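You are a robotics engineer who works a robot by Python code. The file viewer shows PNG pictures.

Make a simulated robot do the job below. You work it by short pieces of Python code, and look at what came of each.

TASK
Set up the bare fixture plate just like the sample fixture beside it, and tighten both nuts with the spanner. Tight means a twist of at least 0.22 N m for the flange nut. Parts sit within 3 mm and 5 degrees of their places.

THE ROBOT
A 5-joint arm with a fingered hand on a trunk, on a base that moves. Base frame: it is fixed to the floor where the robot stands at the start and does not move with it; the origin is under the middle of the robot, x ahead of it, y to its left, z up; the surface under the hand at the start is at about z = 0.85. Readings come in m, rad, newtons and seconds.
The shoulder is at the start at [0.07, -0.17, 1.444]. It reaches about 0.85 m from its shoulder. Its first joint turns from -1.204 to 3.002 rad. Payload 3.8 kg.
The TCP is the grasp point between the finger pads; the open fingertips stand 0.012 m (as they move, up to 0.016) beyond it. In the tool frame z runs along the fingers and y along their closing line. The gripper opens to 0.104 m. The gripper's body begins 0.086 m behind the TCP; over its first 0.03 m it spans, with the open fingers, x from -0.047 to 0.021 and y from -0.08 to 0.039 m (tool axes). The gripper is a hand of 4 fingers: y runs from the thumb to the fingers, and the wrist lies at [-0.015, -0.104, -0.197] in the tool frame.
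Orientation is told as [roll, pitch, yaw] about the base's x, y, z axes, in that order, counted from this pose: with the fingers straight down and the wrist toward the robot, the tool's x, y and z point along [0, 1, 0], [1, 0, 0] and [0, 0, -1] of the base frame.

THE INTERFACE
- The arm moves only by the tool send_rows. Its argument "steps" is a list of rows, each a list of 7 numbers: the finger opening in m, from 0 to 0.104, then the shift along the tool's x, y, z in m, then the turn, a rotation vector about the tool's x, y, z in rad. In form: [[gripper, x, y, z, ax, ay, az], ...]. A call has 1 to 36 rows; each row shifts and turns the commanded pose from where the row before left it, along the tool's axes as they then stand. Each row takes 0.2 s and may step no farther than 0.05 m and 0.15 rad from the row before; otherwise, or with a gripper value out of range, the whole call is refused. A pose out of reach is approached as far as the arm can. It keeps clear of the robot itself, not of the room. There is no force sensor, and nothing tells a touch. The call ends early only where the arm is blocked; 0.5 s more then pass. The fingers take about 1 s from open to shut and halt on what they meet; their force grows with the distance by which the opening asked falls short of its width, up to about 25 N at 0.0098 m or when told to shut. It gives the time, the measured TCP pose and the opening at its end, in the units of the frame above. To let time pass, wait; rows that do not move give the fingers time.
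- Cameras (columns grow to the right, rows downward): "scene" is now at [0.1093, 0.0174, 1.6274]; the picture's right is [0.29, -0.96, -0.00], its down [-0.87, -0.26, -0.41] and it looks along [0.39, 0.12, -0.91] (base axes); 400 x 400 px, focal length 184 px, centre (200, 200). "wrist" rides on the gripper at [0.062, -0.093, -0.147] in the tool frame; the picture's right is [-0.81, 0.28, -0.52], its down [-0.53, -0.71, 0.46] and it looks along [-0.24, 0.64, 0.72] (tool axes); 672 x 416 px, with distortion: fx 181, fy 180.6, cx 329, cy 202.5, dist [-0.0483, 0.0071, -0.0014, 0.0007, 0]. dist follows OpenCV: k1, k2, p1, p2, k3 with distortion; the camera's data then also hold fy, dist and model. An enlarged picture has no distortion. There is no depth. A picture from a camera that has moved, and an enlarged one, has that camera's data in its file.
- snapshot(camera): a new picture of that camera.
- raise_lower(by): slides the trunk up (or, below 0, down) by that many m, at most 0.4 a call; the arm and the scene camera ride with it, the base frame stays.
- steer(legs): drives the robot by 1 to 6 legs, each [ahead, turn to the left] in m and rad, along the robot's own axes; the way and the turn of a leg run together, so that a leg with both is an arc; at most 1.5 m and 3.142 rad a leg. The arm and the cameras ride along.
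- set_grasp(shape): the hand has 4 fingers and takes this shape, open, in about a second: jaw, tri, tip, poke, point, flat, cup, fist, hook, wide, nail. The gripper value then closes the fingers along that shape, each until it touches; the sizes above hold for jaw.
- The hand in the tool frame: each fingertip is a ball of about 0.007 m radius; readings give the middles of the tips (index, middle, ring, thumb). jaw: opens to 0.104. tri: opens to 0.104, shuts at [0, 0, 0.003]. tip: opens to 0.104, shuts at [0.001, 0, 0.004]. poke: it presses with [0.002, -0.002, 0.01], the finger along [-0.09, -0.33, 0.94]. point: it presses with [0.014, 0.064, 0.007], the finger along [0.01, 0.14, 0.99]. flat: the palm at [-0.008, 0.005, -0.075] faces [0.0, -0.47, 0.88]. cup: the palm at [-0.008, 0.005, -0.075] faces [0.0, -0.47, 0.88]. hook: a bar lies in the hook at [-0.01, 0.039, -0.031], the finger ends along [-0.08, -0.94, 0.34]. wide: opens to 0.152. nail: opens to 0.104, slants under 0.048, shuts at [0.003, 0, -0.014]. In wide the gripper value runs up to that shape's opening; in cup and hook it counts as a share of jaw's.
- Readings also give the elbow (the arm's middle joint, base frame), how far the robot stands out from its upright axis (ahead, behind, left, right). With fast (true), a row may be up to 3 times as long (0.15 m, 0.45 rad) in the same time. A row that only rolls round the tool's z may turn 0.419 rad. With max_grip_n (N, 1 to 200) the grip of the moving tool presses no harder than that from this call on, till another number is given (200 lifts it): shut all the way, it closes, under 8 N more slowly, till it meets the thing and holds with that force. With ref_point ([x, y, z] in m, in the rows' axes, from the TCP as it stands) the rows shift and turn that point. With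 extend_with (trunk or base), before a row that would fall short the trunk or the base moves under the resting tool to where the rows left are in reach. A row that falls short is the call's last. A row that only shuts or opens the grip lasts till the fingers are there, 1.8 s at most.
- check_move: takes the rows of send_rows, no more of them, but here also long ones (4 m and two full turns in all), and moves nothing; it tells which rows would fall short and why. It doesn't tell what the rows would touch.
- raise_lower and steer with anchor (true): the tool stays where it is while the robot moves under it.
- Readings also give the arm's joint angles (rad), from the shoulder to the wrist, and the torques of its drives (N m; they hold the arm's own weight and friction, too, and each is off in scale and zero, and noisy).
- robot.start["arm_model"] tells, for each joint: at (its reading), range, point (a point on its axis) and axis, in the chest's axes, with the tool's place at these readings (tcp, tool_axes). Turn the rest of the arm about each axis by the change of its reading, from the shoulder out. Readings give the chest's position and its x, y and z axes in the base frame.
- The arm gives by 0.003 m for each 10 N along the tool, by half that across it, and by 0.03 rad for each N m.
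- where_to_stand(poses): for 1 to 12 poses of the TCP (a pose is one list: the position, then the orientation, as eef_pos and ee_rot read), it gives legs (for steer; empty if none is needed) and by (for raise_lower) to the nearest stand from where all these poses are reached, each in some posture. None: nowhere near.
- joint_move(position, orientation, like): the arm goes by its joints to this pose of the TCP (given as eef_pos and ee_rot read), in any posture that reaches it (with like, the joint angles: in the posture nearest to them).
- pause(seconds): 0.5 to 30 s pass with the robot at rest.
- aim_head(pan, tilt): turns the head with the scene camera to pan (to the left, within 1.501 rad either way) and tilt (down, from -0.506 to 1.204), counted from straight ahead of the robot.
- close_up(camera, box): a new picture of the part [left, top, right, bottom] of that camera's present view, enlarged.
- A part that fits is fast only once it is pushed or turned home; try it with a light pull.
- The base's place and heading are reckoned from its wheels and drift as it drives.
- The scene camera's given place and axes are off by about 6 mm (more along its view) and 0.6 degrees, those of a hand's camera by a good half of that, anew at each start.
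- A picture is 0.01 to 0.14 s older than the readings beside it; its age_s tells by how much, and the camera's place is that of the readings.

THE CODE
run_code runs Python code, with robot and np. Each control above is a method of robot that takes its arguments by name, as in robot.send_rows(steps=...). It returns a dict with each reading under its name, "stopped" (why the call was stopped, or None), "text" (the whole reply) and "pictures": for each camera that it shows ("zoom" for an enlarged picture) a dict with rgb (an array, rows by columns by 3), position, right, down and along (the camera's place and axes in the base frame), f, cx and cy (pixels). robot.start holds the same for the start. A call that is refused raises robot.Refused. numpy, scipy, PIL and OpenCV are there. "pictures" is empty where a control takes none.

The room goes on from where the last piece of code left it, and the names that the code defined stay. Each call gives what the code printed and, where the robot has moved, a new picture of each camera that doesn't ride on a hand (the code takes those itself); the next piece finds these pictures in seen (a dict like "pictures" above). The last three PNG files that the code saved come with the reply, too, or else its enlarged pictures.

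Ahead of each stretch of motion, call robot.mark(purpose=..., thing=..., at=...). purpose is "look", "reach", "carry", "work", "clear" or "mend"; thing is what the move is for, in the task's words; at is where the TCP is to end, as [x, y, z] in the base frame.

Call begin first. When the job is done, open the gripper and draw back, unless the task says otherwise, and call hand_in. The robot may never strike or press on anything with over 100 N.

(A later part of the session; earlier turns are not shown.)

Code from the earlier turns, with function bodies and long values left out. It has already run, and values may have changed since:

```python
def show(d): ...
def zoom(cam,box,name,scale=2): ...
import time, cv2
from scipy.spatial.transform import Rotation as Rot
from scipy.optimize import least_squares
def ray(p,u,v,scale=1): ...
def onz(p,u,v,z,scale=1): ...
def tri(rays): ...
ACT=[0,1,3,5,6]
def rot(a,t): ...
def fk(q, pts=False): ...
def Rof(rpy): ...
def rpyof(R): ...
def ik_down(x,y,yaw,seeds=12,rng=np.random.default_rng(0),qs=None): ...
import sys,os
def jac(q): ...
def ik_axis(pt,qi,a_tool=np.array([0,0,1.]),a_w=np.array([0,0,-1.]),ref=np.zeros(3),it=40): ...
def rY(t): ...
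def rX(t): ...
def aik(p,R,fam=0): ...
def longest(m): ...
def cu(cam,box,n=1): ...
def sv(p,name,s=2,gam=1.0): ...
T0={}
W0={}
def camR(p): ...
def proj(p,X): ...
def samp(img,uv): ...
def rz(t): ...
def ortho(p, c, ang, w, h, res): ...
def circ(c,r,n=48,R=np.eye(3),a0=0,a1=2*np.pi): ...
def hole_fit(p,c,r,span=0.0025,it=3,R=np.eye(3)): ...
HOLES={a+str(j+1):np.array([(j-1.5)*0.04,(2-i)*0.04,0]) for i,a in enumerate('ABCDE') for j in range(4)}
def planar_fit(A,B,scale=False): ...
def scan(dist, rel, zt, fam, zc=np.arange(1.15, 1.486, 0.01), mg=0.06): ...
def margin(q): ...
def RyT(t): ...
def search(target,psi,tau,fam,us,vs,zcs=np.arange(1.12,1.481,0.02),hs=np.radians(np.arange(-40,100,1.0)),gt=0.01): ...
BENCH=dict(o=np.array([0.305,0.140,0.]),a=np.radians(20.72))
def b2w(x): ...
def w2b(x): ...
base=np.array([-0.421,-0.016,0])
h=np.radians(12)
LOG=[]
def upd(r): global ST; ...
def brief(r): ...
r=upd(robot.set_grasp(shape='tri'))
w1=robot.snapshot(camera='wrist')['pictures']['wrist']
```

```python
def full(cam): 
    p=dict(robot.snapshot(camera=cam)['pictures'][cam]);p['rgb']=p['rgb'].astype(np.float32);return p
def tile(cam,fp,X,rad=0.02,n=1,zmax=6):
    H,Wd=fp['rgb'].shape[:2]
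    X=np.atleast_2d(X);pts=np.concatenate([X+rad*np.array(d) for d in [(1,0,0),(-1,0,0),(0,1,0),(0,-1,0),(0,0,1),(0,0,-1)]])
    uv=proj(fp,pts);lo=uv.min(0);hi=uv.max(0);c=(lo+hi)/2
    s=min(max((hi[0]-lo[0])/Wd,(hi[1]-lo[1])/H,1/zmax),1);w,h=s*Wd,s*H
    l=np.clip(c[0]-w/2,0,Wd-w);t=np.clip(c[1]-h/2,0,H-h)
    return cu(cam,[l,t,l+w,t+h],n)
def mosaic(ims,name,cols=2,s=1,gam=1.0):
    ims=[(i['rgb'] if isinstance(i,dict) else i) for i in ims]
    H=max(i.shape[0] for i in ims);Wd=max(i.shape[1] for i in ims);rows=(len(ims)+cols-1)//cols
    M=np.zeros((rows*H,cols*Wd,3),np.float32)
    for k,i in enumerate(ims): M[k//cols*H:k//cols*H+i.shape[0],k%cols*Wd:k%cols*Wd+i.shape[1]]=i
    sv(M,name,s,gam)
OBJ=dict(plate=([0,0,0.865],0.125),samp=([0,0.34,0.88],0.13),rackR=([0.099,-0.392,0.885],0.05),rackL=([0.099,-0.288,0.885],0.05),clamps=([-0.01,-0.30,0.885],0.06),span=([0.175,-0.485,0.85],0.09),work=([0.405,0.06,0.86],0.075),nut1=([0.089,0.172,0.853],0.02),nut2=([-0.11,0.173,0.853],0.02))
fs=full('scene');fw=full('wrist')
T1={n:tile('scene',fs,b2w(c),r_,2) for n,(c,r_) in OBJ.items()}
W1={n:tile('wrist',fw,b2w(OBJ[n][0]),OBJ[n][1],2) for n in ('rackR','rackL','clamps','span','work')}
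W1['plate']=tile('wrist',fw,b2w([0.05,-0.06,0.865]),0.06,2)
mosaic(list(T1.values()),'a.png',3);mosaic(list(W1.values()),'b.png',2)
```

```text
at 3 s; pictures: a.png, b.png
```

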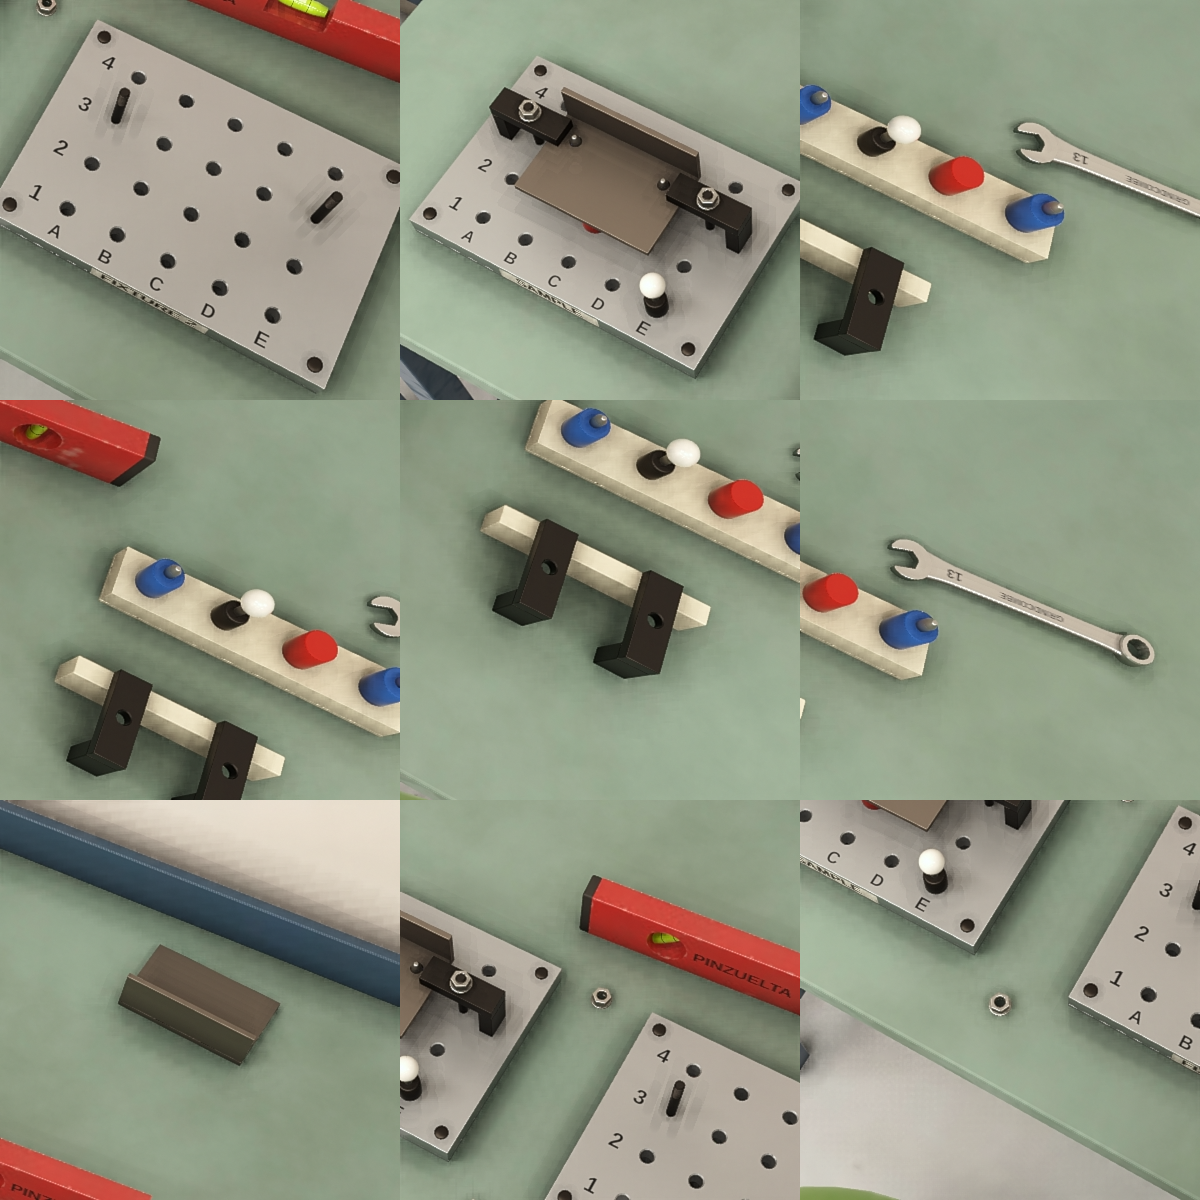

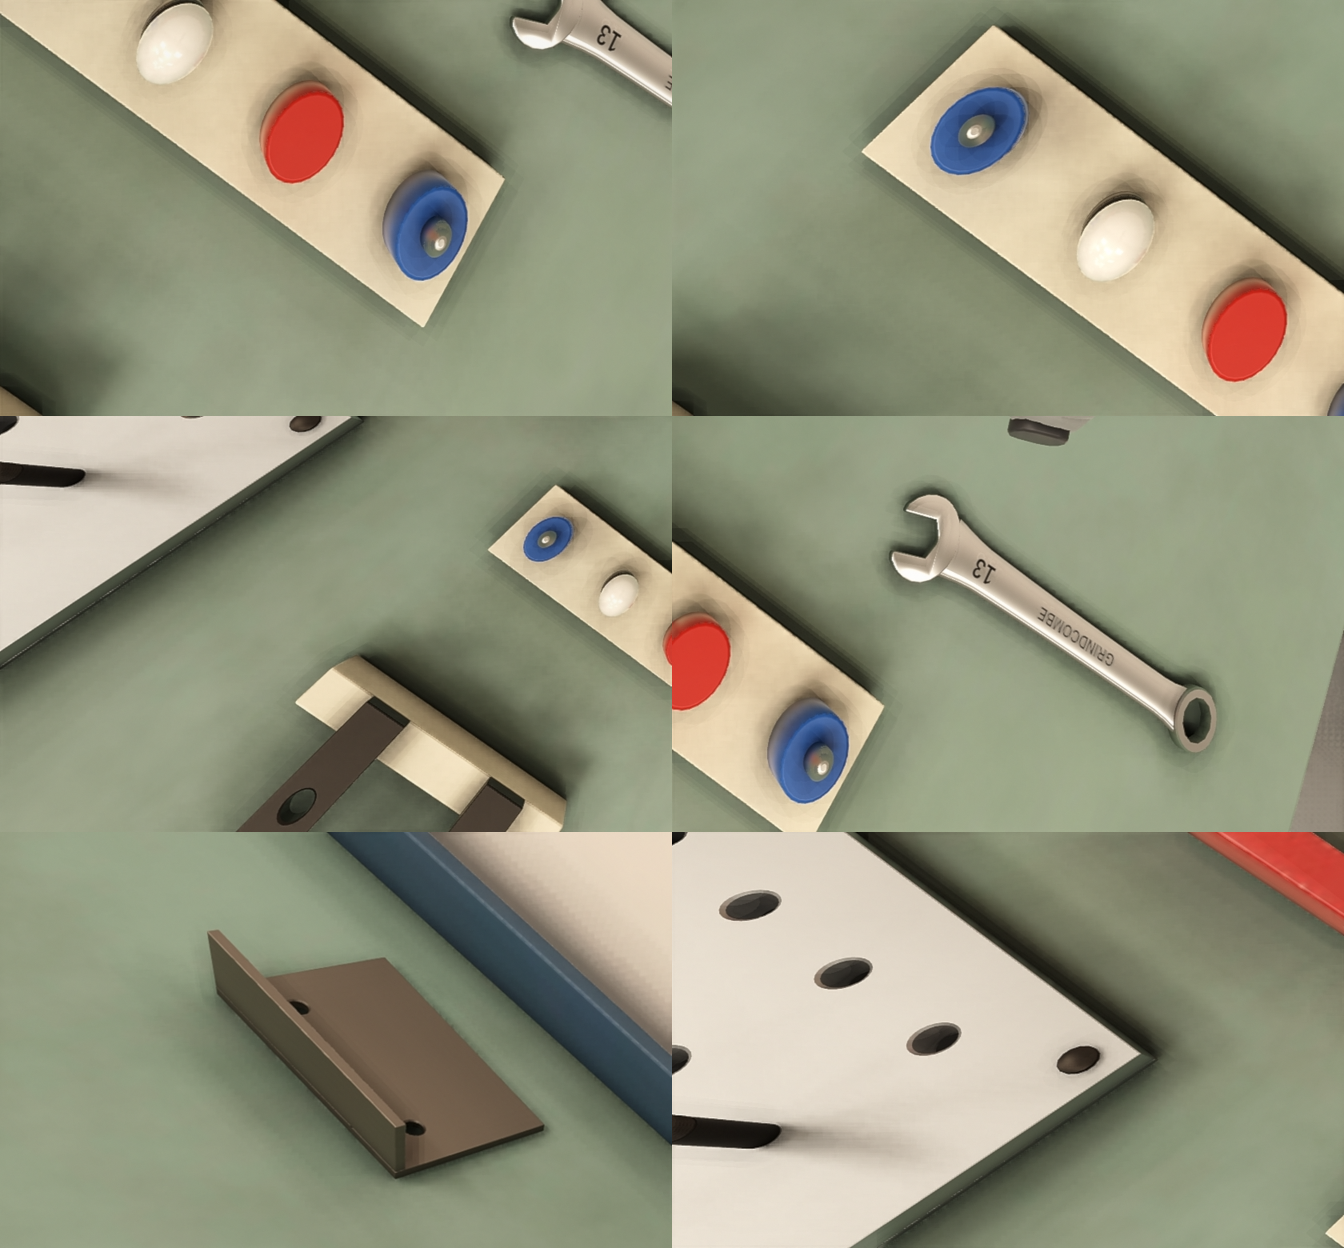

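```python
PAR=dict(zp=0.865)
for c in('scene','wrist'):
    for k in range(6): PAR[f'{c}{k}']=0.
def set_stand(k,x,y,a): PAR[f'sx{k}']=x;PAR[f'sy{k}']=y;PAR[f'sa{k}']=a
set_stand(0,0.305,0.140,np.radians(20.72));set_stand(1,0.305,0.140,np.radians(20.72));STAND=1
def B2W(X,k=None,P=None):
    P=P or PAR;k=STAND if k is None else k
    return np.asarray(X,float)@rz(P[f'sa{k}']).T+[P[f'sx{k}'],P[f'sy{k}'],P['zp']]
def W2B(X,k=None,P=None):
    P=P or PAR;k=STAND if k is None else k
    return (np.asarray(X,float)-[P[f'sx{k}'],P[f'sy{k}'],P['zp']])@rz(P[f'sa{k}'])
def rv(v):
    t=np.linalg.norm(v);return np.eye(3) if t<1e-12 else rot(np.array(v)/t,t)
class View:
    def __init__(s,p,cam,stand,pose,objs=()):
        s.p=p;s.cam=cam;s.stand=stand;s.pose=pose;s.objs=list(objs);s.R=camR(p);s.o=np.array(p['position'],float)
        s.img=cv2.GaussianBlur(np.asarray(p['rgb'],np.float32),(0,0),0.7)
        for k in range(6): PAR.setdefault(f'n{pose}_{k}',0.)
    def camw(s,P):
        d=np.array([P[f'{s.cam}{k}']+P[f'n{s.pose}_{k}'] for k in range(6)])
        return s.o+s.R@d[:3],s.R@rv(d[3:])
    def camb(s,P):
        o,R=s.camw(P);return W2B(o,s.stand,P),rz(-P[f'sa{s.stand}'])@R
    def pb(s,P=None):
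        o,R=s.camb(P or PAR);q=dict(s.p);q.update(position=o,right=R[:,0],down=R[:,1],along=R[:,2]);return q
def pj(v,o,R,X):
    c=(X-o)@R;p=v.p
    return np.stack([p['f']*c[...,0]/c[...,2]+p['cx'],p['f']*c[...,1]/c[...,2]+p['cy']],-1)
# primitives give (points, outward-or-side direction, mode)
def e_circ(c,r,n=32,a0=0,a1=2*np.pi,mode='max',R=np.eye(3)):
    t=a0+(a1-a0)*(np.arange(n)+.5)/n;d=np.stack([np.cos(t),np.sin(t),0*t],-1)@R.T;T=np.stack([-np.sin(t),np.cos(t),0*t],-1)@R.T
    return (np.array(c)+r*d,T,mode)
def e_line(a,b,n=12,mode='max',m=0.08):
    a=np.array(a,float);b=np.array(b,float);t=np.linspace(m,1-m,n)[:,None];return (a+t*(b-a),np.tile((b-a)/np.linalg.norm(b-a),(n,1)),mode)
def e_cyl(c,r,h,o,R=np.eye(3),top=True,bot=True,sides=True,n=16):
    c=np.array(c,float);d=R.T@(o-c);a=np.arctan2(d[1],d[0]);be=np.arccos(min(r/np.hypot(d[0],d[1]),0.99));E=[];z=R[:,2]
    if top:E.append(e_circ(c+h*z,r,n,a+be,a+2*np.pi-be,R=R))
    if bot:E.append(e_circ(c,r,n,a-be,a+be,R=R))
    if sides:
        for s in(1,-1):
            x=c+r*R@np.array([np.cos(a+s*be),np.sin(a+s*be),0]);E.append(e_line(x,x+h*z,6))
    return E
def e_sph(c,r,o,n=32):
    c=np.array(c,float);d=o-c;L=np.linalg.norm(d);z=d/L;x=np.cross(z,[0.3,0.2,1.]);x/=np.linalg.norm(x)
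    return e_circ(c+z*r*r/L,r*np.sqrt(1-r*r/L/L),n,R=np.stack([x,np.cross(z,x),z],1))
def e_poly(V,n=10,closed=True,mode='max'): return [e_line(V[i],V[(i+1)%len(V)],n,mode) for i in range(len(V)-(0 if closed else 1))]
MODEL={}
def edges(v,P,o):
    E=[]
    for n in v.objs: E+=MODEL[n](P,o) if isinstance(n,str) else n(P,o)
    return np.concatenate([e[0] for e in E]),np.concatenate([e[1] for e in E]),np.concatenate([[e[2]]*len(e[0]) for e in E])
def measure(v,P,span,thr=4):
    o,R=v.camb(P);X,T,M=edges(v,P,o);uv=pj(v,o,R,X);t=pj(v,o,R,X+1e-4*T)-uv;t/=np.linalg.norm(t,axis=1)[:,None]+1e-12
    n=np.stack([-t[:,1],t[:,0]],-1) # for a ccw circle seen from above this points outward
    mpp=((X-o)@R)[:,2]/v.p['f'];sp=np.clip(span/mpp,2.5,60)
    K=81;s=np.linspace(-1,1,K)[None]*sp[:,None];g=uv[:,None]+s[...,None]*n[:,None]
    H,Wd=v.img.shape[:2];inside=((g[...,0]>1)&(g[...,0]<Wd-1)&(g[...,1]>1)&(g[...,1]<H-1)).all(1)&(mpp>0)
    D=(samp(v.img,g+0.7*n[:,None])-samp(v.img,g-0.7*n[:,None]))/1.4;G=np.linalg.norm(D,axis=-1)/1.732
    off=np.zeros(len(X));ok=inside.copy()
    for i in np.where(inside)[0]:
        gi=G[i];pk=np.where((gi[1:-1]>=gi[:-2])&(gi[1:-1]>gi[2:])&(gi[1:-1]>thr))[0]+1
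        if not len(pk): ok[i]=False;continue
        if M[i]=='outer': k=pk[gi[pk]>0.25*gi[pk].max()][-1]
        elif M[i]=='near': pk=pk[gi[pk]>0.2*gi[pk].max()];k=pk[np.argmin(np.abs(s[i,pk]))]
        else: k=pk[np.argmax(gi[pk]*(1-0.4*np.abs(s[i,pk])/sp[i]))]
        a,b,c=gi[k-1:k+2];off[i]=s[i,k]+0.5*(a-c)/(a-2*b+c-1e-9)*(s[i,1]-s[i,0])
    v.m=(uv+off[:,None]*n,n,ok,np.hypot(0.35,0.00008/mpp),mpp)
def vres(v,P):
    o,R=v.camb(P);X,_,_=edges(v,P,o);m,n,ok,sg,mpp=v.m
    return (((pj(v,o,R,X)-m)*n).sum(1)/sg)[ok]
def fit(views,free,spans=(0.003,0.0015,0.0008),thr=4,verbose=True,prior=None,wt=0.35):
    """free: name->prior sigma (about the value in prior, else the present one)"""
    names=list(free);sig=np.array([free[n] for n in names]);x0=np.array([(prior or {}).get(n,PAR[n]) for n in names])
    for span in spans:
        for v in views: measure(v,PAR,span,thr)
        x=np.array([PAR[n] for n in names])
        rs=[vres(v,PAR) for v in views];Js=[]
        for it in range(4):
            if it in(0,2):
                Js=[]
                for v,r0 in zip(views,rs):
                    used=set()
                    class Tr(dict):
                        def __getitem__(s_,k): used.add(k);return dict.__getitem__(s_,k)
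                    vres(v,Tr(PAR));J=np.zeros((len(r0),len(names)))
                    for j,n in enumerate(names):
                        if n in used:
                            P=dict(PAR);P[n]+=1e-6;J[:,j]=(vres(v,P)-r0)/1e-6
                    Js.append(J)
                J=np.vstack(Js)
            r=np.concatenate(rs);dx=np.zeros(len(names))
            for k in range(8):
                rr=r+J@dx;c=max(1.0,1.5*np.median(np.abs(rr)));w=wt/(1+(rr/c)**2)
                A=J.T@(J*w[:,None])+np.diag(1/sig**2);dx=-np.linalg.solve(A,J.T@(w*r)+(x-x0)/sig**2)
            x=x+dx
            for n,a in zip(names,x):PAR[n]=float(a)
            rs=[vres(v,PAR) for v in views]
    sd=np.sqrt(np.diag(np.linalg.inv(A)))
    if verbose:
        print('views',[(len(r_),round(float(np.median(np.abs(r_))),2)) for r_ in rs if len(r_)])
        print('  '.join('%s=%.2f(%.2f)'%(n,PAR[n]*1e3,s_*1e3) for n,s_ in zip(names,sd) if not (n[0]=='n' and n[-2]=='_')))
    return dict(zip(names,sd))
def draw(v,s=1,meas=True,gam=1):
    a=255*(np.clip(np.asarray(v.p['rgb'],np.float32),0,255)/255)**gam
    im=np.ascontiguousarray(np.clip(cv2.resize(a,None,fx=s,fy=s,interpolation=cv2.INTER_CUBIC),0,255).astype(np.uint8))
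    o,R=v.camb(PAR);X,_,_=edges(v,PAR,o)
    for u in pj(v,o,R,X):
        if np.abs(u).max()<3000: cv2.circle(im,(int((u[0]*s-.5)*16),int((u[1]*s-.5)*16)),14,(255,0,255),-1,cv2.LINE_AA,4)
    return im
PAR.update(rh=0.0058,pl=0.13,pw=0.09,rackz=-0.001,pinr=0.01,pinh=0.025,ballr=0.01,ballh=0.042,postr=0.008,posth=0.02,clz=0.021,clr=0.005)
for n,v_ in dict(pin1=-0.262,ball=-0.314,red=-0.366,pin2=-0.418).items(): PAR[n+'u']=0.0994;PAR[n+'v']=v_
def m_holes(hs): return lambda P,o:[e_circ(HOLES[h],P['rh'],16,mode='outer') for h in hs]
FREEH=[h for h in HOLES if h not in('A3','E3')]
MODEL['holes']=m_holes(FREEH)
MODEL['plate']=lambda P,o:e_poly([[P['pw'],P['pl'],0],[-P['pw'],P['pl'],0],[-P['pw'],-P['pl'],0],[P['pw'],-P['pl'],0]],16)
for n in('pin1','pin2','red'): MODEL[n]=(lambda n:lambda P,o:e_cyl([P[n+'u'],P[n+'v'],P['rackz']],P['pinr'],P['pinh'],o))(n)
MODEL['ball']=lambda P,o:[e_sph([P['ballu'],P['ballv'],P['rackz']+P['ballh']],P['ballr'],o)]
PAR.update(racku=0.0994,rackv=-0.34,racka=0.,rackl=0.1,rackw=0.02)
MODEL['rack']=lambda P,o:e_poly([np.array([P['racku'],P['rackv'],P['rackz']])+rz(P['racka'])@[a*P['rackw'],b*P['rackl'],0] for a,b in[(1,1),(-1,1),(-1,-1),(1,-1)]],12)
RK=['pin1','pin2','red','ball','rack']
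VS=[View(T0['plate'],'scene',0,'s0',['holes','plate']),View(T0['rack'],'scene',0,'s0',RK),View(W0['rack'],'wrist',0,'w0',RK),
    View(T1['plate'],'scene',1,'s1',['holes','plate']),View(T1['rackR'],'scene',1,'s1',RK),View(T1['rackL'],'scene',1,'s1',RK),
    View(W1['plate'],'wrist',1,'w1',['holes','plate']),View(W1['rackR'],'wrist',1,'w1',RK),View(W1['rackL'],'wrist',1,'w1',RK)]
fit(VS[3:4],dict(sx1=.01,sy1=.01,sa1=.02),(0.006,0.003,0.001))
mosaic([draw(v) for v in VS],'a.png',2)
```

```text
views [(348, 0.78)]
sx1=308.57(0.05)  sy1=139.96(0.04)  sa1=364.92(0.63)
at 3 s; pictures: none, as the robot has not moved
```

```python
mosaic([draw(v) for v in VS],'o1.png',3,0.8)
print(os.listdir('.')[:5])
```

```text
['now.json', '.link', '.new', 'a.png', '.mark']
at 3 s; pictures: o1.png
```

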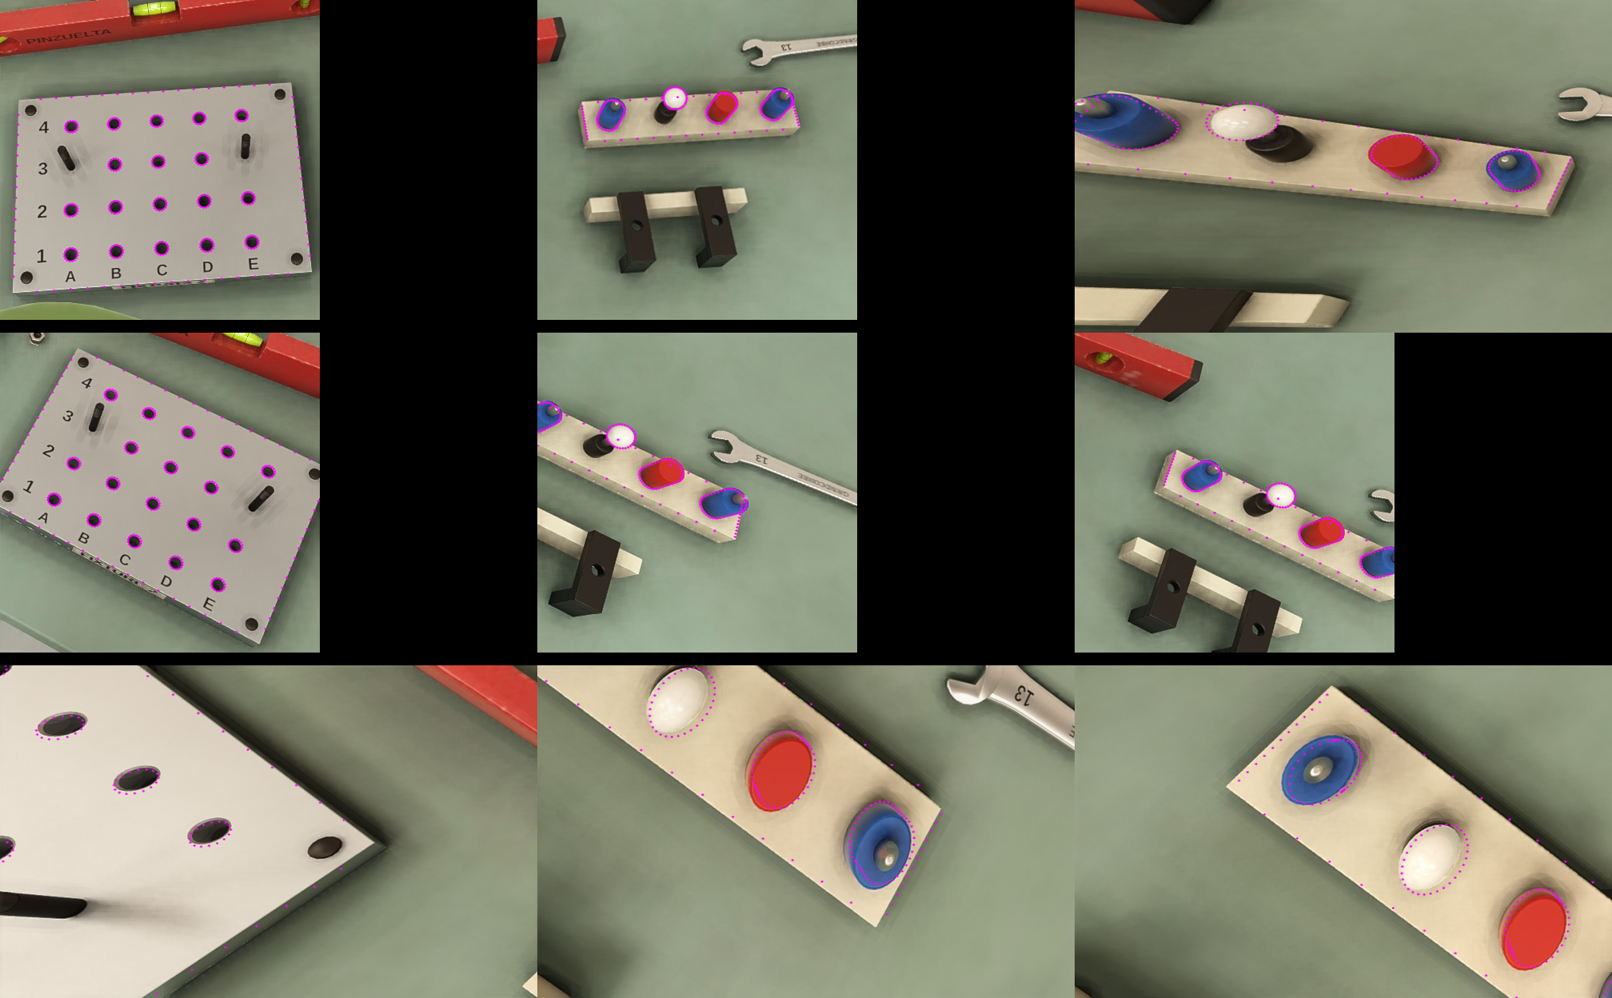

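```python
def nuis(views,sp=0.0003,sr=0.0006):
    d={}
    for v in views:
        for k in range(6): d[f'n{v.pose}_{k}']=sp if k<3 else sr
    return d
def calfree(views,extra=None):
    f={};pr={}
    for c,(a,b) in dict(scene=(0.005,0.007),wrist=(0.003,0.004)).items():
        for k in range(6): f[f'{c}{k}']=a if k<3 else b;pr[f'{c}{k}']=0
    for k in set(v.stand for v in views): f.update({f'sx{k}':.02,f'sy{k}':.02,f'sa{k}':.02})
    n=nuis(views);f.update(n);pr.update({k:0 for k in n});f['zp']=0.01
    f.update(extra or {});return f,pr
GEO={k:0.005 for k in 'rh pl pw rackz pinr pinh ballr ballh pin1u pin1v pin2u pin2v redu redv ballu ballv racku rackv racka rackl rackw'.split()}
f,pr=calfree(VS,GEO)
t=time.time();sd=fit(VS,f,(0.003,0.002,0.001,0.0007),prior=pr);print(time.time()-t)
mosaic([draw(v) for v in VS],'o2.png',3,0.8)
```

```text
views [(352, 0.5), (211, 0.48), (192, 0.57), (347, 0.65), (173, 0.61), (181, 0.65), (72, 0.73), (147, 0.62), (151, 0.54)]
scene0=-2.78(2.70)  scene1=-0.81(2.85)  scene2=1.30(2.57)  scene3=-0.41(1.35)  scene4=2.24(1.68)  scene5=2.83(2.99)  wrist0=1.13(2.54)  wrist1=0.51(2.57)  wrist2=-0.07(2.52)  wrist3=2.10(2.12)  wrist4=-3.27(1.85)  wrist5=0.48(2.41)  sx0=305.34(2.91)  sy0=141.08(2.58)  sa0=357.85(3.29)  sx1=307.64(2.66)  sy1=141.65(2.58)  sa1=361.25(3.27)  zp=864.44(2.52)  rh=5.44(0.02)  pl=130.09(0.09)  pw=89.95(0.07)  rackz=1.32(0.28)  pinr=10.78(0.02)  pinh=24.45(0.12)  ballr=9.42(0.02)  ballh=39.24(0.13)  pin1u=99.93(0.15)  pin1v=-261.81(0.15)  pin2u=99.87(0.22)  pin2v=-417.79(0.28)  redu=99.88(0.20)  redv=-365.79(0.23)  ballu=100.06(0.18)  ballv=-313.79(0.19)  racku=99.90(0.18)  rackv=-339.75(0.21)  racka=-0.86(0.79)  rackl=99.93(0.10)  rackw=20.02(0.04)
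3.828977584838867
at 3 s; pictures: o2.png
```

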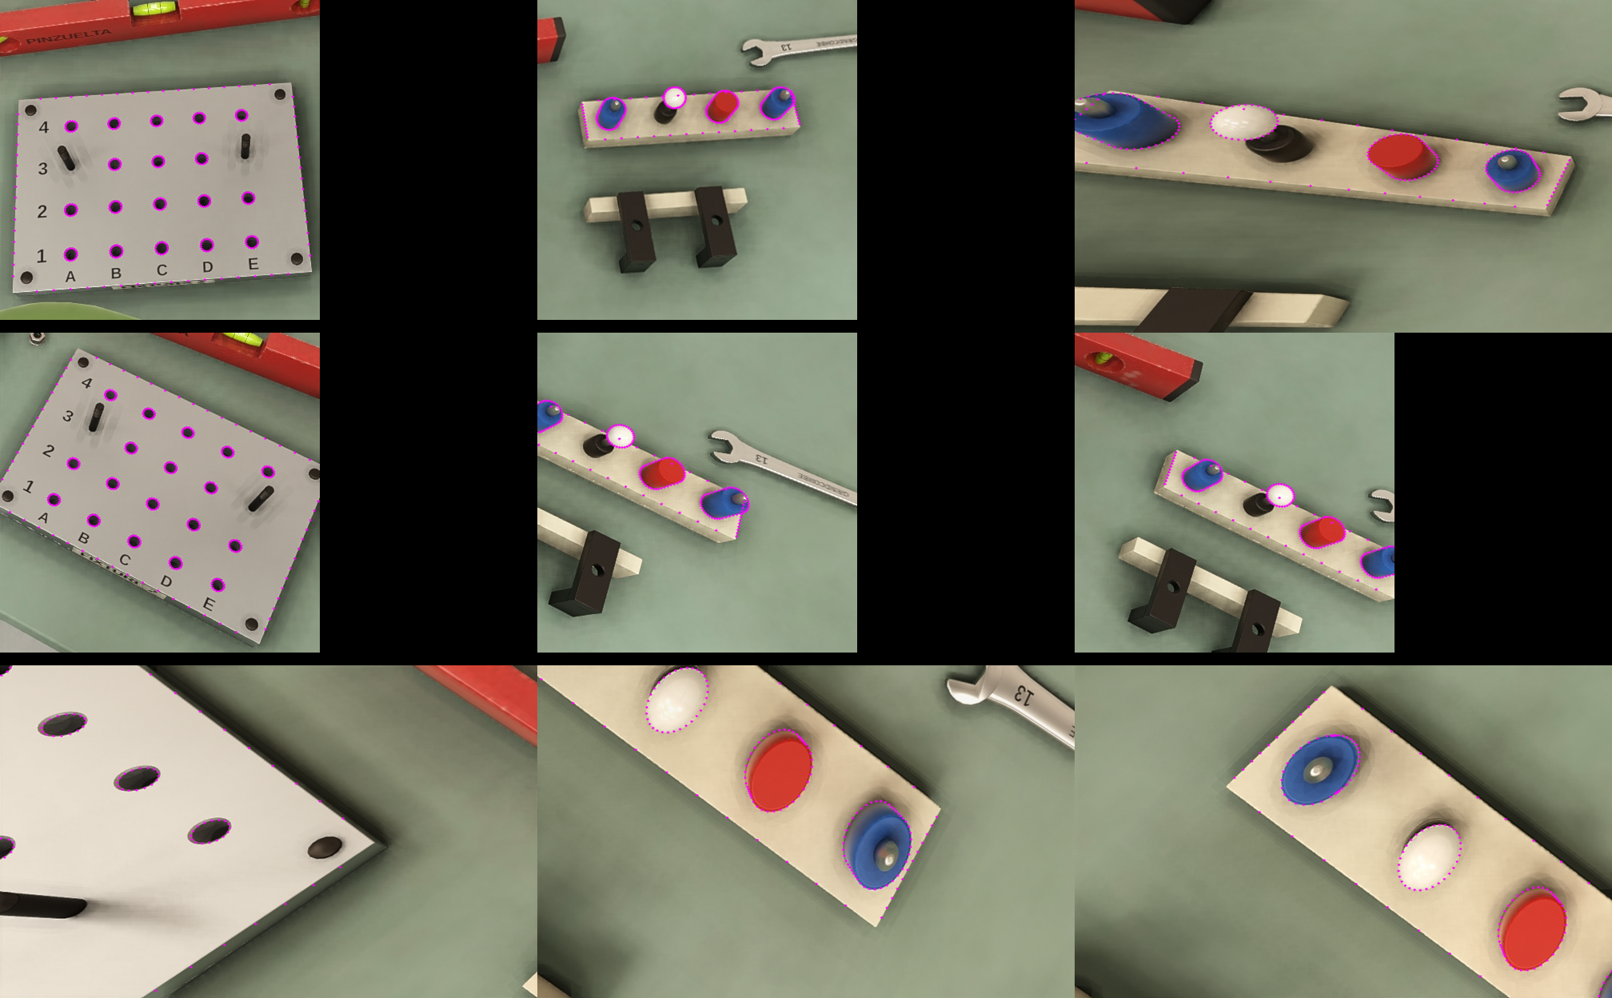

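```python
def chest():
    Rc=np.array(ST['chest axes']).T;a=np.arctan2(Rc[1,0]-Rc[0,1],Rc[0,0]+Rc[1,1]);return np.array(ST['chest position']),rz(a)
def qnow(): return np.array([ST['joint angles'][i] for i in ACT])
def logR(R): return Rot.from_matrix(R).as_rotvec()
def fkw(q,ch=None):
    c,Rc=ch or chest();p,R=fk(q);return c+Rc@p,Rc@R
def project(pw,Rw,qi,W=(1,1,1),ch=None,ref=np.zeros(3),frame='world',it=60):
    """position of the tool point ref exact, orientation as near Rw as the weights W say"""
    c,Rc=ch or chest();pt=Rc.T@(pw-c);Rt=Rc.T@Rw;q=np.array(qi,float)
    for _ in range(it):
        p,R,J=jac(q);r=R@ref;Jp=J[:3]+np.cross(J[3:].T,r).T
        A=np.diag(W)@(Rc if frame=='world' else Rt.T)
        phi=logR(Rt@R.T)
        if frame=='world':  # split into yaw and tilt so that a large free yaw does not mix in
            D=R@Rt.T;zz=D.T@np.array([0,0,1.]);yaw=np.arctan2(D[1,0]-D[0,1],D[0,0]+D[1,1])
            phi=logR(rz(yaw)@Rt@R.T);phi[2]-=yaw
        e=np.r_[30*(pt-p-r),A@phi];JJ=np.vstack([30*Jp,A@J[3:]])
        dq=np.linalg.solve(JJ.T@JJ+1e-7*np.eye(5),JJ.T@e);m=np.abs(dq).max()
        if m>0.3:dq*=0.3/m
        q=q+dq
        if m<1e-7:break
    return q
def tilt(R): return np.degrees(np.arccos(np.clip(-R[2,2],-1,1)))
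def yawb(R): return np.degrees((np.arctan2(R[1,1]-(-R[0,0]),R[0,1]+R[1,0])*0+np.arctan2(R[1,1]-R[0,0],R[0,1]+R[1,0])-PAR[f'sa{STAND}']+np.pi)%(2*np.pi)-np.pi)
def Rb(psi_deg): return Rof([0,0,np.radians(psi_deg)+PAR[f'sa{STAND}']])
def q7(q): return [q[0],q[1],0,q[2],0,q[3],q[4]]
pg=B2W([PAR['pin2u'],PAR['pin2v'],0.02])
qg=project(pg,Rb(-52),[0,0.6,1.3,-1.07,1.2],(1,1,0.001));print(qg,yawb(fkw(qg)[1]),tilt(fkw(qg)[1]))
qh=project(pg+[0,0,0.11],Rb(-40),qg,(1,1,3));ph,Rh=fkw(qh);print(qh,ph,yawb(Rh),tilt(Rh),rpyof(Rh))
for t in np.linspace(0,1,9):
    q=qnow()*(1-t)+qh*t;p_,R_=fkw(q);print(W2B(p_).round(3),round(tilt(R_)))
```

```text
[-0.0113  0.6016  1.336  -1.0721  1.2249] -52.707917325378034 0.0
[-0.1911  0.8056  1.7669 -1.2139  1.213 ] [ 0.5487 -0.2136  0.9942] -40.33529078606049 10.831108014773271 [-0.0661 -0.1772 -0.3369]
[ 0.228 -0.32   0.288] 0
[ 0.234 -0.378  0.302] 10
[ 0.227 -0.431  0.304] 17
[ 0.211 -0.474  0.295] 23
[ 0.188 -0.502  0.274] 25
[ 0.163 -0.513  0.242] 25
[ 0.138 -0.502  0.204] 23
[ 0.117 -0.47   0.164] 18
[ 0.1   -0.418  0.13 ] 11
at 3 s; pictures: none, as the robot has not moved
```

```python
robot.mark(purpose='reach',thing='blue locating pin',at=pg.round(3).tolist())
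r=upd(robot.joint_move(position=ph.tolist(),orientation=rpyof(Rh).tolist(),like=q7(qh)));print(r['text'])
print('fk',fkw(qnow())[0],rpyof(fkw(qnow())[1]))
fw=full('wrist');sv(fw,'w.png',1.5)
```

```text
time: 6.9
eef_pos: [0.5485, -0.2145, 0.995]
ee_rot: [-0.067, -0.178, -0.331]
opening: 0.1018
shape: tri
fingertips: [[0.0095, 0.0577, 0.0031], [-0.0097, 0.0596, 0.0042], [-0.0249, -0.0069, -0.055], [0.0008, -0.0605, 0.0021]]
joint angles: [-0.19, 0.806, 0.0, 1.766, 0.0, -1.211, 1.208]
joint torques: [4.54, 10.36, 0.37, 3.11, -0.09, 0.16, 0.03]
elbow: [0.1954, -0.3392, 1.2048]
trunk travel left (down, up): [-0.896, 0.044]
robot x, y, heading: [-0.0824, -0.0228, 0.576]
stands out: [0.475, 0.272, 0.309, 0.571]
chest position: [-0.0803, -0.0237, 1.443]
chest axes: [[0.8362, 0.5485, 0.0], [-0.5485, 0.8362, 0.0002], [0.0001, -0.0002, 1.0]]
head pan, tilt: [0.293, 1.152]
fk [ 0.5492 -0.2131  0.9945] [-0.0678 -0.1786 -0.3316]
at 7 s; pictures: scene, w.png
```

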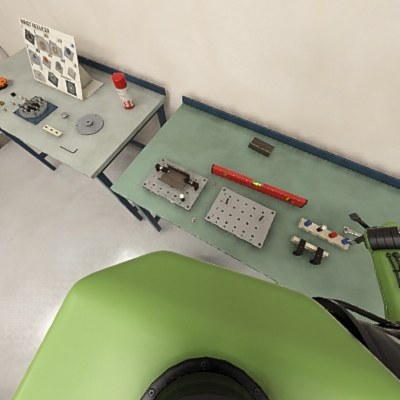

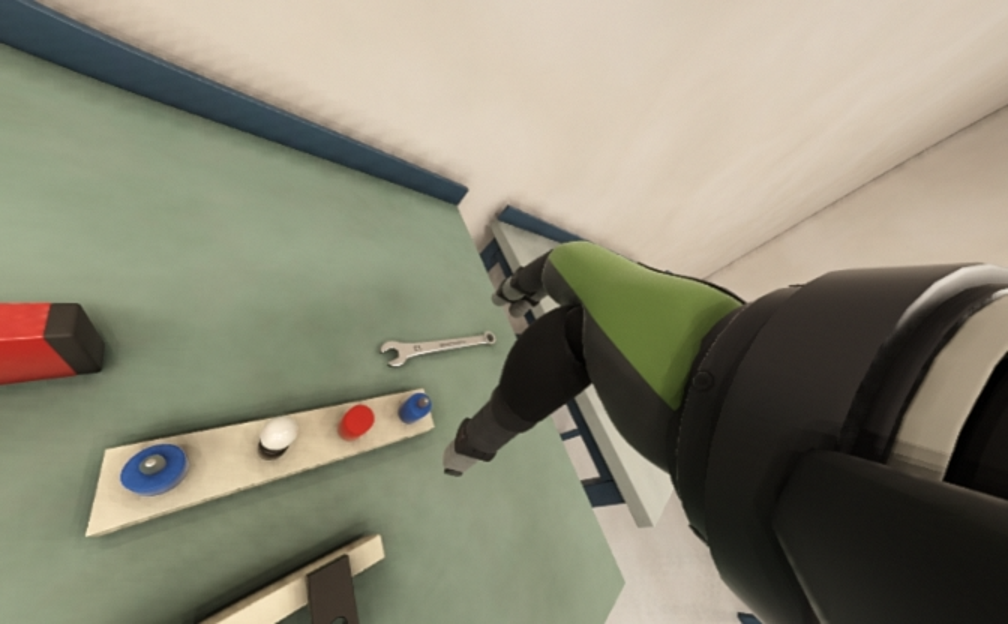

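```python
NP=[2]
def wv(targets,cam='wrist',n=1):
    """tiles of one camera at the present pose: list of (bench point, radius, objects)"""
    NP[0]+=1;fp=full(cam);pose=cam[0]+str(NP[0]);d=View(fp,cam,STAND,pose);o,R=d.camw(PAR)
    fq=dict(fp);fq.update(position=o,right=R[:,0],down=R[:,1],along=R[:,2])
    return [View(tile(cam,fq,B2W(c),r_,n),cam,STAND,pose,ob) for c,r_,ob in targets]
new=wv([([0.1,-0.392,0.012],0.045,RK),([0.1,-0.288,0.012],0.045,RK)])
SPV=wv([([0.175,-0.47,-0.015],0.08,[])])
VS+=new
f,pr=calfree(VS,GEO);sd=fit(VS,f,(0.003,0.0015,0.0007),prior=pr)
mosaic([draw(v) for v in new+SPV],'o1.png',2)
KEY='fingertips at the last pose, as now bent (base frame)'
def tips_at(rows): return np.array(robot.check_move(steps=rows)[KEY],float)
def cmdpose(n=6):
    rng=np.random.default_rng(1);g=0.05
    ft=np.array(ST['fingertips']);P0_,R0_=np.array(ST['eef_pos']),Rof(ST['ee_rot'])
    data=[]
    for k in range(n):
        d=np.zeros(3);d[k%3]=3.0*(1 if k<3 else -1);d+=rng.uniform(-.01,.01,3)
        w=np.array([[0,0,0],[np.pi,0,0],[0,np.pi,0],[0,0,np.pi],[0,0,0],[0,0,np.pi]][k%6])*0.99
        data.append((d,rv(w),tips_at([[g,*d,*w]])))
    def f(x):
        R=rv(x[3:6])@R0_;F=ft+x[6:].reshape(4,3)
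        return np.concatenate([(P0_+x[:3]+(d+F@Rw.T)@R.T-T).ravel() for d,Rw,T in data]+[x[6:]*0.5])
    s=least_squares(f,np.zeros(18),x_scale=1e-3);return P0_+s.x[:3],rv(s.x[3:6])@R0_,np.abs(s.fun).max()
t=time.time();Pc,Rc,e=cmdpose();print(Pc,rpyof(Rc),e,'asked',ph,rpyof(Rh),'measured',ST['eef_pos'],ST['ee_rot'],time.time()-t)
```

```text
views [(352, 0.51), (211, 0.5), (192, 0.58), (347, 0.66), (173, 0.64), (181, 0.72), (72, 0.78), (147, 0.57), (151, 0.55), (113, 0.49), (122, 0.74)]
scene0=-2.25(1.17)  scene1=-3.40(2.07)  scene2=2.91(2.17)  scene3=-0.20(1.32)  scene4=2.16(1.61)  scene5=3.49(2.81)  wrist0=1.20(1.21)  wrist1=-0.91(1.65)  wrist2=1.49(1.66)  wrist3=3.53(1.76)  wrist4=-2.06(1.69)  wrist5=1.50(2.24)  sx0=308.49(1.63)  sy0=141.66(0.82)  sa0=357.25(3.10)  sx1=309.99(0.87)  sy1=143.75(0.86)  sa1=360.51(3.08)  zp=864.04(2.47)  rh=5.45(0.02)  pl=130.10(0.09)  pw=89.97(0.07)  rackz=1.13(0.27)  pinr=10.80(0.02)  pinh=24.50(0.10)  ballr=9.44(0.02)  ballh=39.35(0.12)  pin1u=99.98(0.14)  pin1v=-261.81(0.14)  pin2u=99.93(0.22)  pin2v=-417.83(0.26)  redu=99.93(0.19)  redv=-365.79(0.22)  ballu=100.05(0.17)  ballv=-313.81(0.18)  racku=99.92(0.18)  rackv=-339.76(0.20)  racka=-0.57(0.73)  rackl=99.89(0.09)  rackw=19.96(0.03)
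Traceback (most recent call last):
  File "code23", line 11, in <module>
    mosaic([draw(v) for v in new+SPV],'o1.png',2)
            ~~~~^^^
  File "code18", line 106, in draw
    o,R=v.camb(PAR);X,_,_=edges(v,PAR,o)
                          ~~~~~^^^^^^^^^
  File "code18", line 51, in edges
    return np.concatenate([e[0] for e in E]),np.concatenate([e[1] for e in E]),np.concatenate([[e[2]]*len(e[0]) for e in E])
           ~~~~~~~~~~~~~~^^^^^^^^^^^^^^^^^^^
ValueError: need at least one array to concatenate
at 7 s; pictures: 094_zoom.png, 095_zoom.png, 097_zoom.png
```

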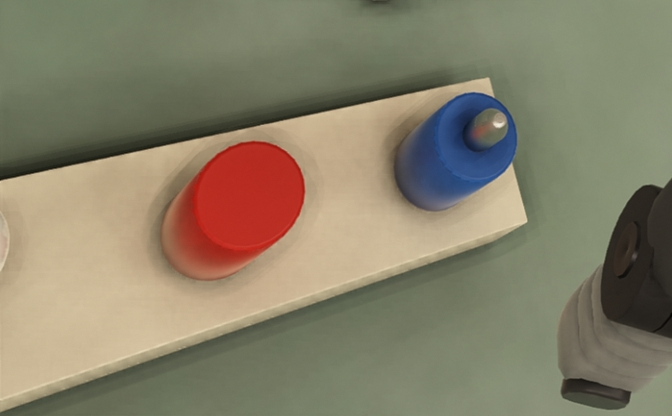

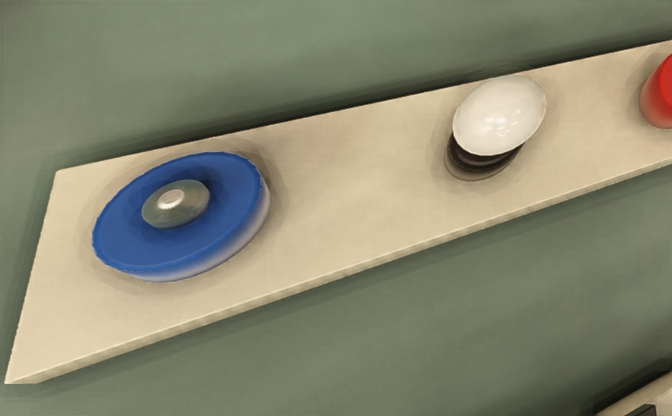

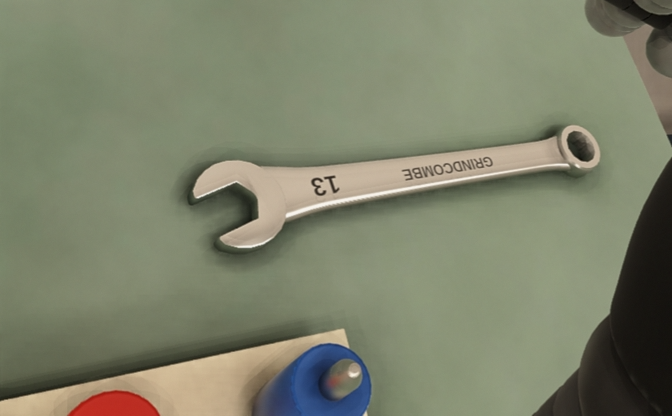

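```python
KEY='fingertips at the last pose, as now bent (base frame)'
def tips_at(rows): return np.array(robot.check_move(steps=rows)[KEY],float)
def cmdpose(n=6):
    rng=np.random.default_rng(1);g=0.05
    ft=np.array(ST['fingertips']);P0_,R0_=np.array(ST['eef_pos']),Rof(ST['ee_rot'])
    data=[]
    for k in range(n):
        d=np.zeros(3);d[k%3]=1.0*(1 if k<3 else -1);d+=rng.uniform(-.01,.01,3)
        w=np.array([[0,0,0],[np.pi,0,0],[0,np.pi,0],[0,0,np.pi],[0,0,0],[0,0,np.pi]][k%6])*0.99
        data.append((d,rv(w),tips_at([[g,*d.tolist(),*w.tolist()]])))
    def f(x):
        R=rv(x[3:6])@R0_;F=ft+x[6:].reshape(4,3)
        return np.concatenate([(P0_+x[:3]+(d+F@Rw.T)@R.T-T).ravel() for d,Rw,T in data]+[x[6:]*0.5])
    s=least_squares(f,np.zeros(18),x_scale=1e-3);return P0_+s.x[:3],rv(s.x[3:6])@R0_,np.abs(s.fun).max()
t=time.time();Pc,Rc,e=cmdpose();print(Pc,rpyof(Rc),e,'asked',ph,rpyof(Rh),'measured',ST['eef_pos'],ST['ee_rot'],time.time()-t)
mosaic([draw(v) for v in new],'o1.png',2)
```

```text
[ 0.5487 -0.2137  0.9942] [-0.0661 -0.177  -0.3366] 0.0004828570386498088 asked [ 0.5487 -0.2136  0.9942] [-0.0661 -0.1772 -0.3369] measured [0.5485, -0.2145, 0.995] [-0.067, -0.178, -0.331] 3.6189818382263184
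at 7 s; pictures: scene, o1.png
```

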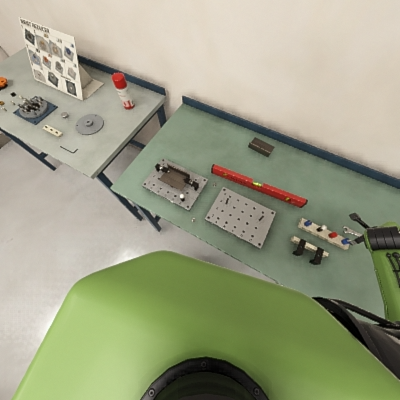

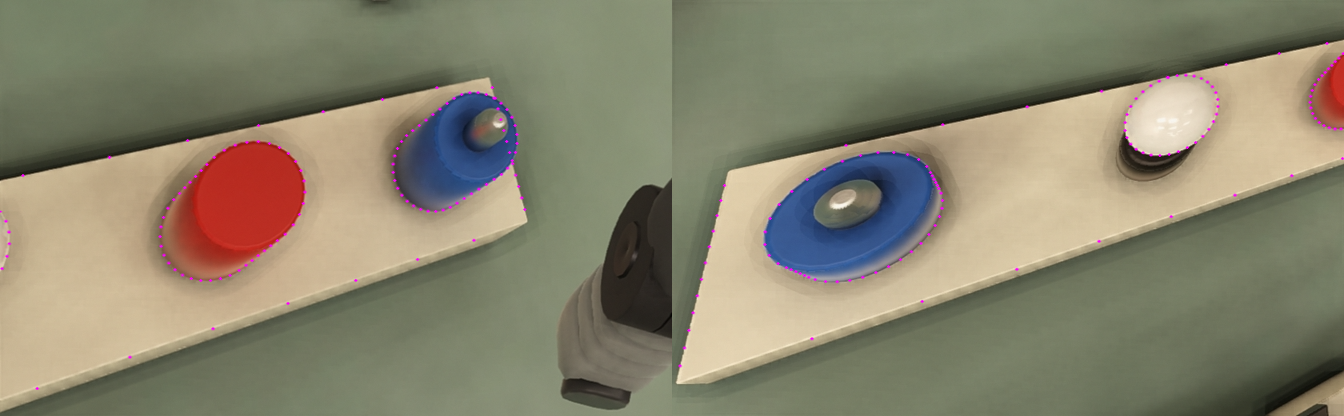

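```python
CMD=dict(p=ph.copy(),R=Rh.copy(),q=qh.copy(),g=0.1018)
def mkrows(poses,gs):
    rows=[];p,R=CMD['p'],CMD['R']
    for (p2,R2),g in zip(poses,gs):
        d=R.T@(p2-p);w=logR(R.T@R2);rows.append([float(g),*d.tolist(),*w.tolist()]);p,R=p2,R2
    return rows
def ease(t): return t*t*(3-2*t)
def trap(n,a=0.3):
    t=(np.arange(n)+.5)/n;v=np.minimum(1,np.minimum(t,1-t)/a+0.12);return np.cumsum(v)/v.sum()
def bez(P,t):
    P=[np.array(x,float) for x in P]
    while len(P)>1:P=[a*(1-t)+b*t for a,b in zip(P[:-1],P[1:])]
    return P[0]
def slerp(Ra,Rb_,t): return Ra@rv(t*logR(Ra.T@Rb_))
def seg(ctrl,Rend,W=(1,1,0.002),step=0.035,rstep=0.12,start=None,Wmid=None,nmin=2,ch=None,ref=np.zeros(3),frame='world',acc=0.3):
    """Bezier from the start through ctrl; returns [(p,R,q)]"""
    p0,R0_,qs=start or (CMD['p'],CMD['R'],CMD['q'])
    qe=qs.copy();P=[p0+R0_@ref]+[np.array(c,float) for c in ctrl]
    ts=np.linspace(0,1,101);pts=np.array([bez(P,t) for t in ts]);L=np.r_[0,np.cumsum(np.linalg.norm(np.diff(pts,axis=0),axis=1))]+ts*1e-6
    for t in np.linspace(0.1,1,10): qe=project(bez(P,t),slerp(R0_,Rend,t),qe,W if t>0.99 else (Wmid or (1,1,0.5)),ch,ref,frame)
    Re=fkw(qe,ch)[1]
    n=max(nmin,int(np.ceil(max(L[-1]/step,np.linalg.norm(logR(R0_.T@Re))/rstep)/(1-acc*0.8))))
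    while True:
        out=[];q=qs.copy()
        for s in trap(n,acc):
            t=np.interp(s*L[-1],L,ts);q=project(bez(P,t),slerp(R0_,Re,s),q,Wmid or W,ch,ref,frame);p_,R_=fkw(q,ch);out.append((p_,R_,q))
        prev=[(p0,R0_)]+[o[:2] for o in out]
        if max(np.linalg.norm(logR(a[1].T@b[1])) for a,b in zip(prev[:-1],prev[1:]))<0.145 and max(np.linalg.norm(a[0]-b[0]) for a,b in zip(prev[:-1],prev[1:]))<0.049: break
        n+=1
        if n>60: raise RuntimeError('no path')
    return out
def info(path):
    Q=np.array([o[2] for o in path]);print('rows',len(path),'margin %.2f'%margin(Q).min(),'maxtilt %.1f'%max(tilt(o[1]) for o in path),'end',W2B(path[-1][0]),'yaw %.1f tilt %.1f'%(yawb(path[-1][1]),tilt(path[-1][1])),'q',Q[-1].round(2))
def run(path,g=None,check=True,dry=False,**kw):
    n=len(path);g=CMD['g'] if g is None else g
    gs=list(g) if np.ndim(g) else [CMD['g']+(g-CMD['g'])*min(1,(k+1)/max(1,n*0.7)) for k in range(n)]
    rows=mkrows([o[:2] for o in path],gs)
    if check or dry:
        c=robot.check_move(steps=rows[:36])
        if 'every row is in reach' not in c['text']: print(c['text']);raise RuntimeError('short')
    if dry: print('in reach');return
    for k in range(0,n,36):
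        r=upd(robot.send_rows(steps=rows[k:k+36],**kw))
        if r['stopped']: break
    CMD.update(p=path[-1][0].copy(),R=path[-1][1].copy(),q=path[-1][2].copy(),g=gs[-1])
    if r['stopped']:
        print('STOPPED',r['text']);P_,R_,e=cmdpose();CMD.update(p=P_,R=R_,q=qnow())
    rep();return r
def meas(): return np.array(ST['eef_pos']),Rof(ST['ee_rot'])
def rep():
    p_,R_=meas();print('t',ST['time'],'bench mm',(W2B(p_)*1e3).round(1),'err mm',(rz(-PAR[f'sa{STAND}'])@(p_-CMD['p'])*1e3).round(1),'rot err',(logR(R_@CMD['R'].T)*1e3).round(0),'yaw %.1f tilt %.1f'%(yawb(R_),tilt(R_)),'open',ST['opening'],'chest z',ST['chest position'][2],'tq',[ST['joint torques'][i] for i in ACT])
def grip(g,n=1,**kw):
    r=upd(robot.send_rows(steps=[[g,0,0,0,0,0,0]]*n,**kw));CMD['g']=g;rep();print('tips',(np.array(ST['fingertips'])*1e3).round(1).tolist());return r
path=seg([B2W([0.1,-0.418,0.06])],Rb(-60),Wmid=(1,1,0.5));info(path)
run(path,0.045);print(ST['fingertips'])
new=wv([([0.1,-0.41,0.02],0.04,RK),([0.1,-0.314,0.012],0.045,RK)]);VS+=new
f,pr=calfree(VS,GEO);sd=fit(VS,f,(0.002,0.001,0.0007),prior=pr)
def drawtips(v,im,s=1):
    p_,R_=meas();q=v.pb()
    for t_ in ST['fingertips']:
        X=W2B(p_+R_@np.array(t_));E=e_sph(X,0.007,q['position'],24)[0]
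        for u in proj(q,E):
            if np.abs(u).max()<3000: cv2.circle(im,(int((u[0]*s-.5)*16),int((u[1]*s-.5)*16)),16,(0,255,255),-1,cv2.LINE_AA,4)
    return im
sv(drawtips(new[0],draw(new[0],2),2),'o1.png',1)
```

```text
rows 5 margin 0.70 maxtilt 9.5 end [ 0.1   -0.418  0.06 ] yaw -62.4 tilt 0.0 q [ 0.02  0.63  1.44 -1.3   1.35]
t 8.4 bench mm [  99.8 -418.5   59.2] err mm [-0.2 -0.5 -0.8] rot err [ 1.  1. -6.] yaw -62.8 tilt 0.1 open 0.0458 chest z 1.4434 tq [5.91, 9.75, 3.52, 0.09, 0.11]
[[0.0089, 0.0283, 0.0041], [-0.0085, 0.0293, 0.0041], [-0.0245, -0.0066, -0.0563], [-0.0004, -0.0298, 0.0033]]
views [(352, 0.5), (211, 0.51), (192, 0.51), (347, 0.67), (173, 0.59), (181, 0.73), (73, 1.57), (147, 0.56), (151, 0.56), (113, 0.61), (122, 0.73), (92, 0.5), (109, 0.59)]
scene0=-1.43(1.09)  scene1=-4.17(1.88)  scene2=2.57(1.55)  scene3=0.02(1.33)  scene4=2.05(1.55)  scene5=3.59(2.68)  wrist0=1.78(0.98)  wrist1=-1.56(0.90)  wrist2=1.51(1.23)  wrist3=3.82(1.66)  wrist4=-2.22(1.54)  wrist5=1.41(2.12)  sx0=309.32(1.59)  sy0=141.17(0.69)  sa0=357.41(2.97)  sx1=310.96(0.80)  sy1=143.79(0.68)  sa1=360.50(2.94)  zp=864.90(1.73)  rh=5.44(0.02)  pl=130.05(0.09)  pw=89.85(0.08)  rackz=1.53(0.27)  pinr=10.79(0.02)  pinh=24.47(0.09)  ballr=9.42(0.02)  ballh=39.29(0.11)  pin1u=99.72(0.14)  pin1v=-261.62(0.14)  pin2u=99.64(0.21)  pin2v=-417.50(0.24)  redu=99.65(0.18)  redv=-365.51(0.20)  ballu=99.77(0.16)  ballv=-313.61(0.17)  racku=99.65(0.17)  rackv=-339.52(0.18)  racka=-0.34(0.69)  rackl=99.76(0.08)  rackw=19.94(0.03)
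at 8 s; pictures: scene, o1.png
```

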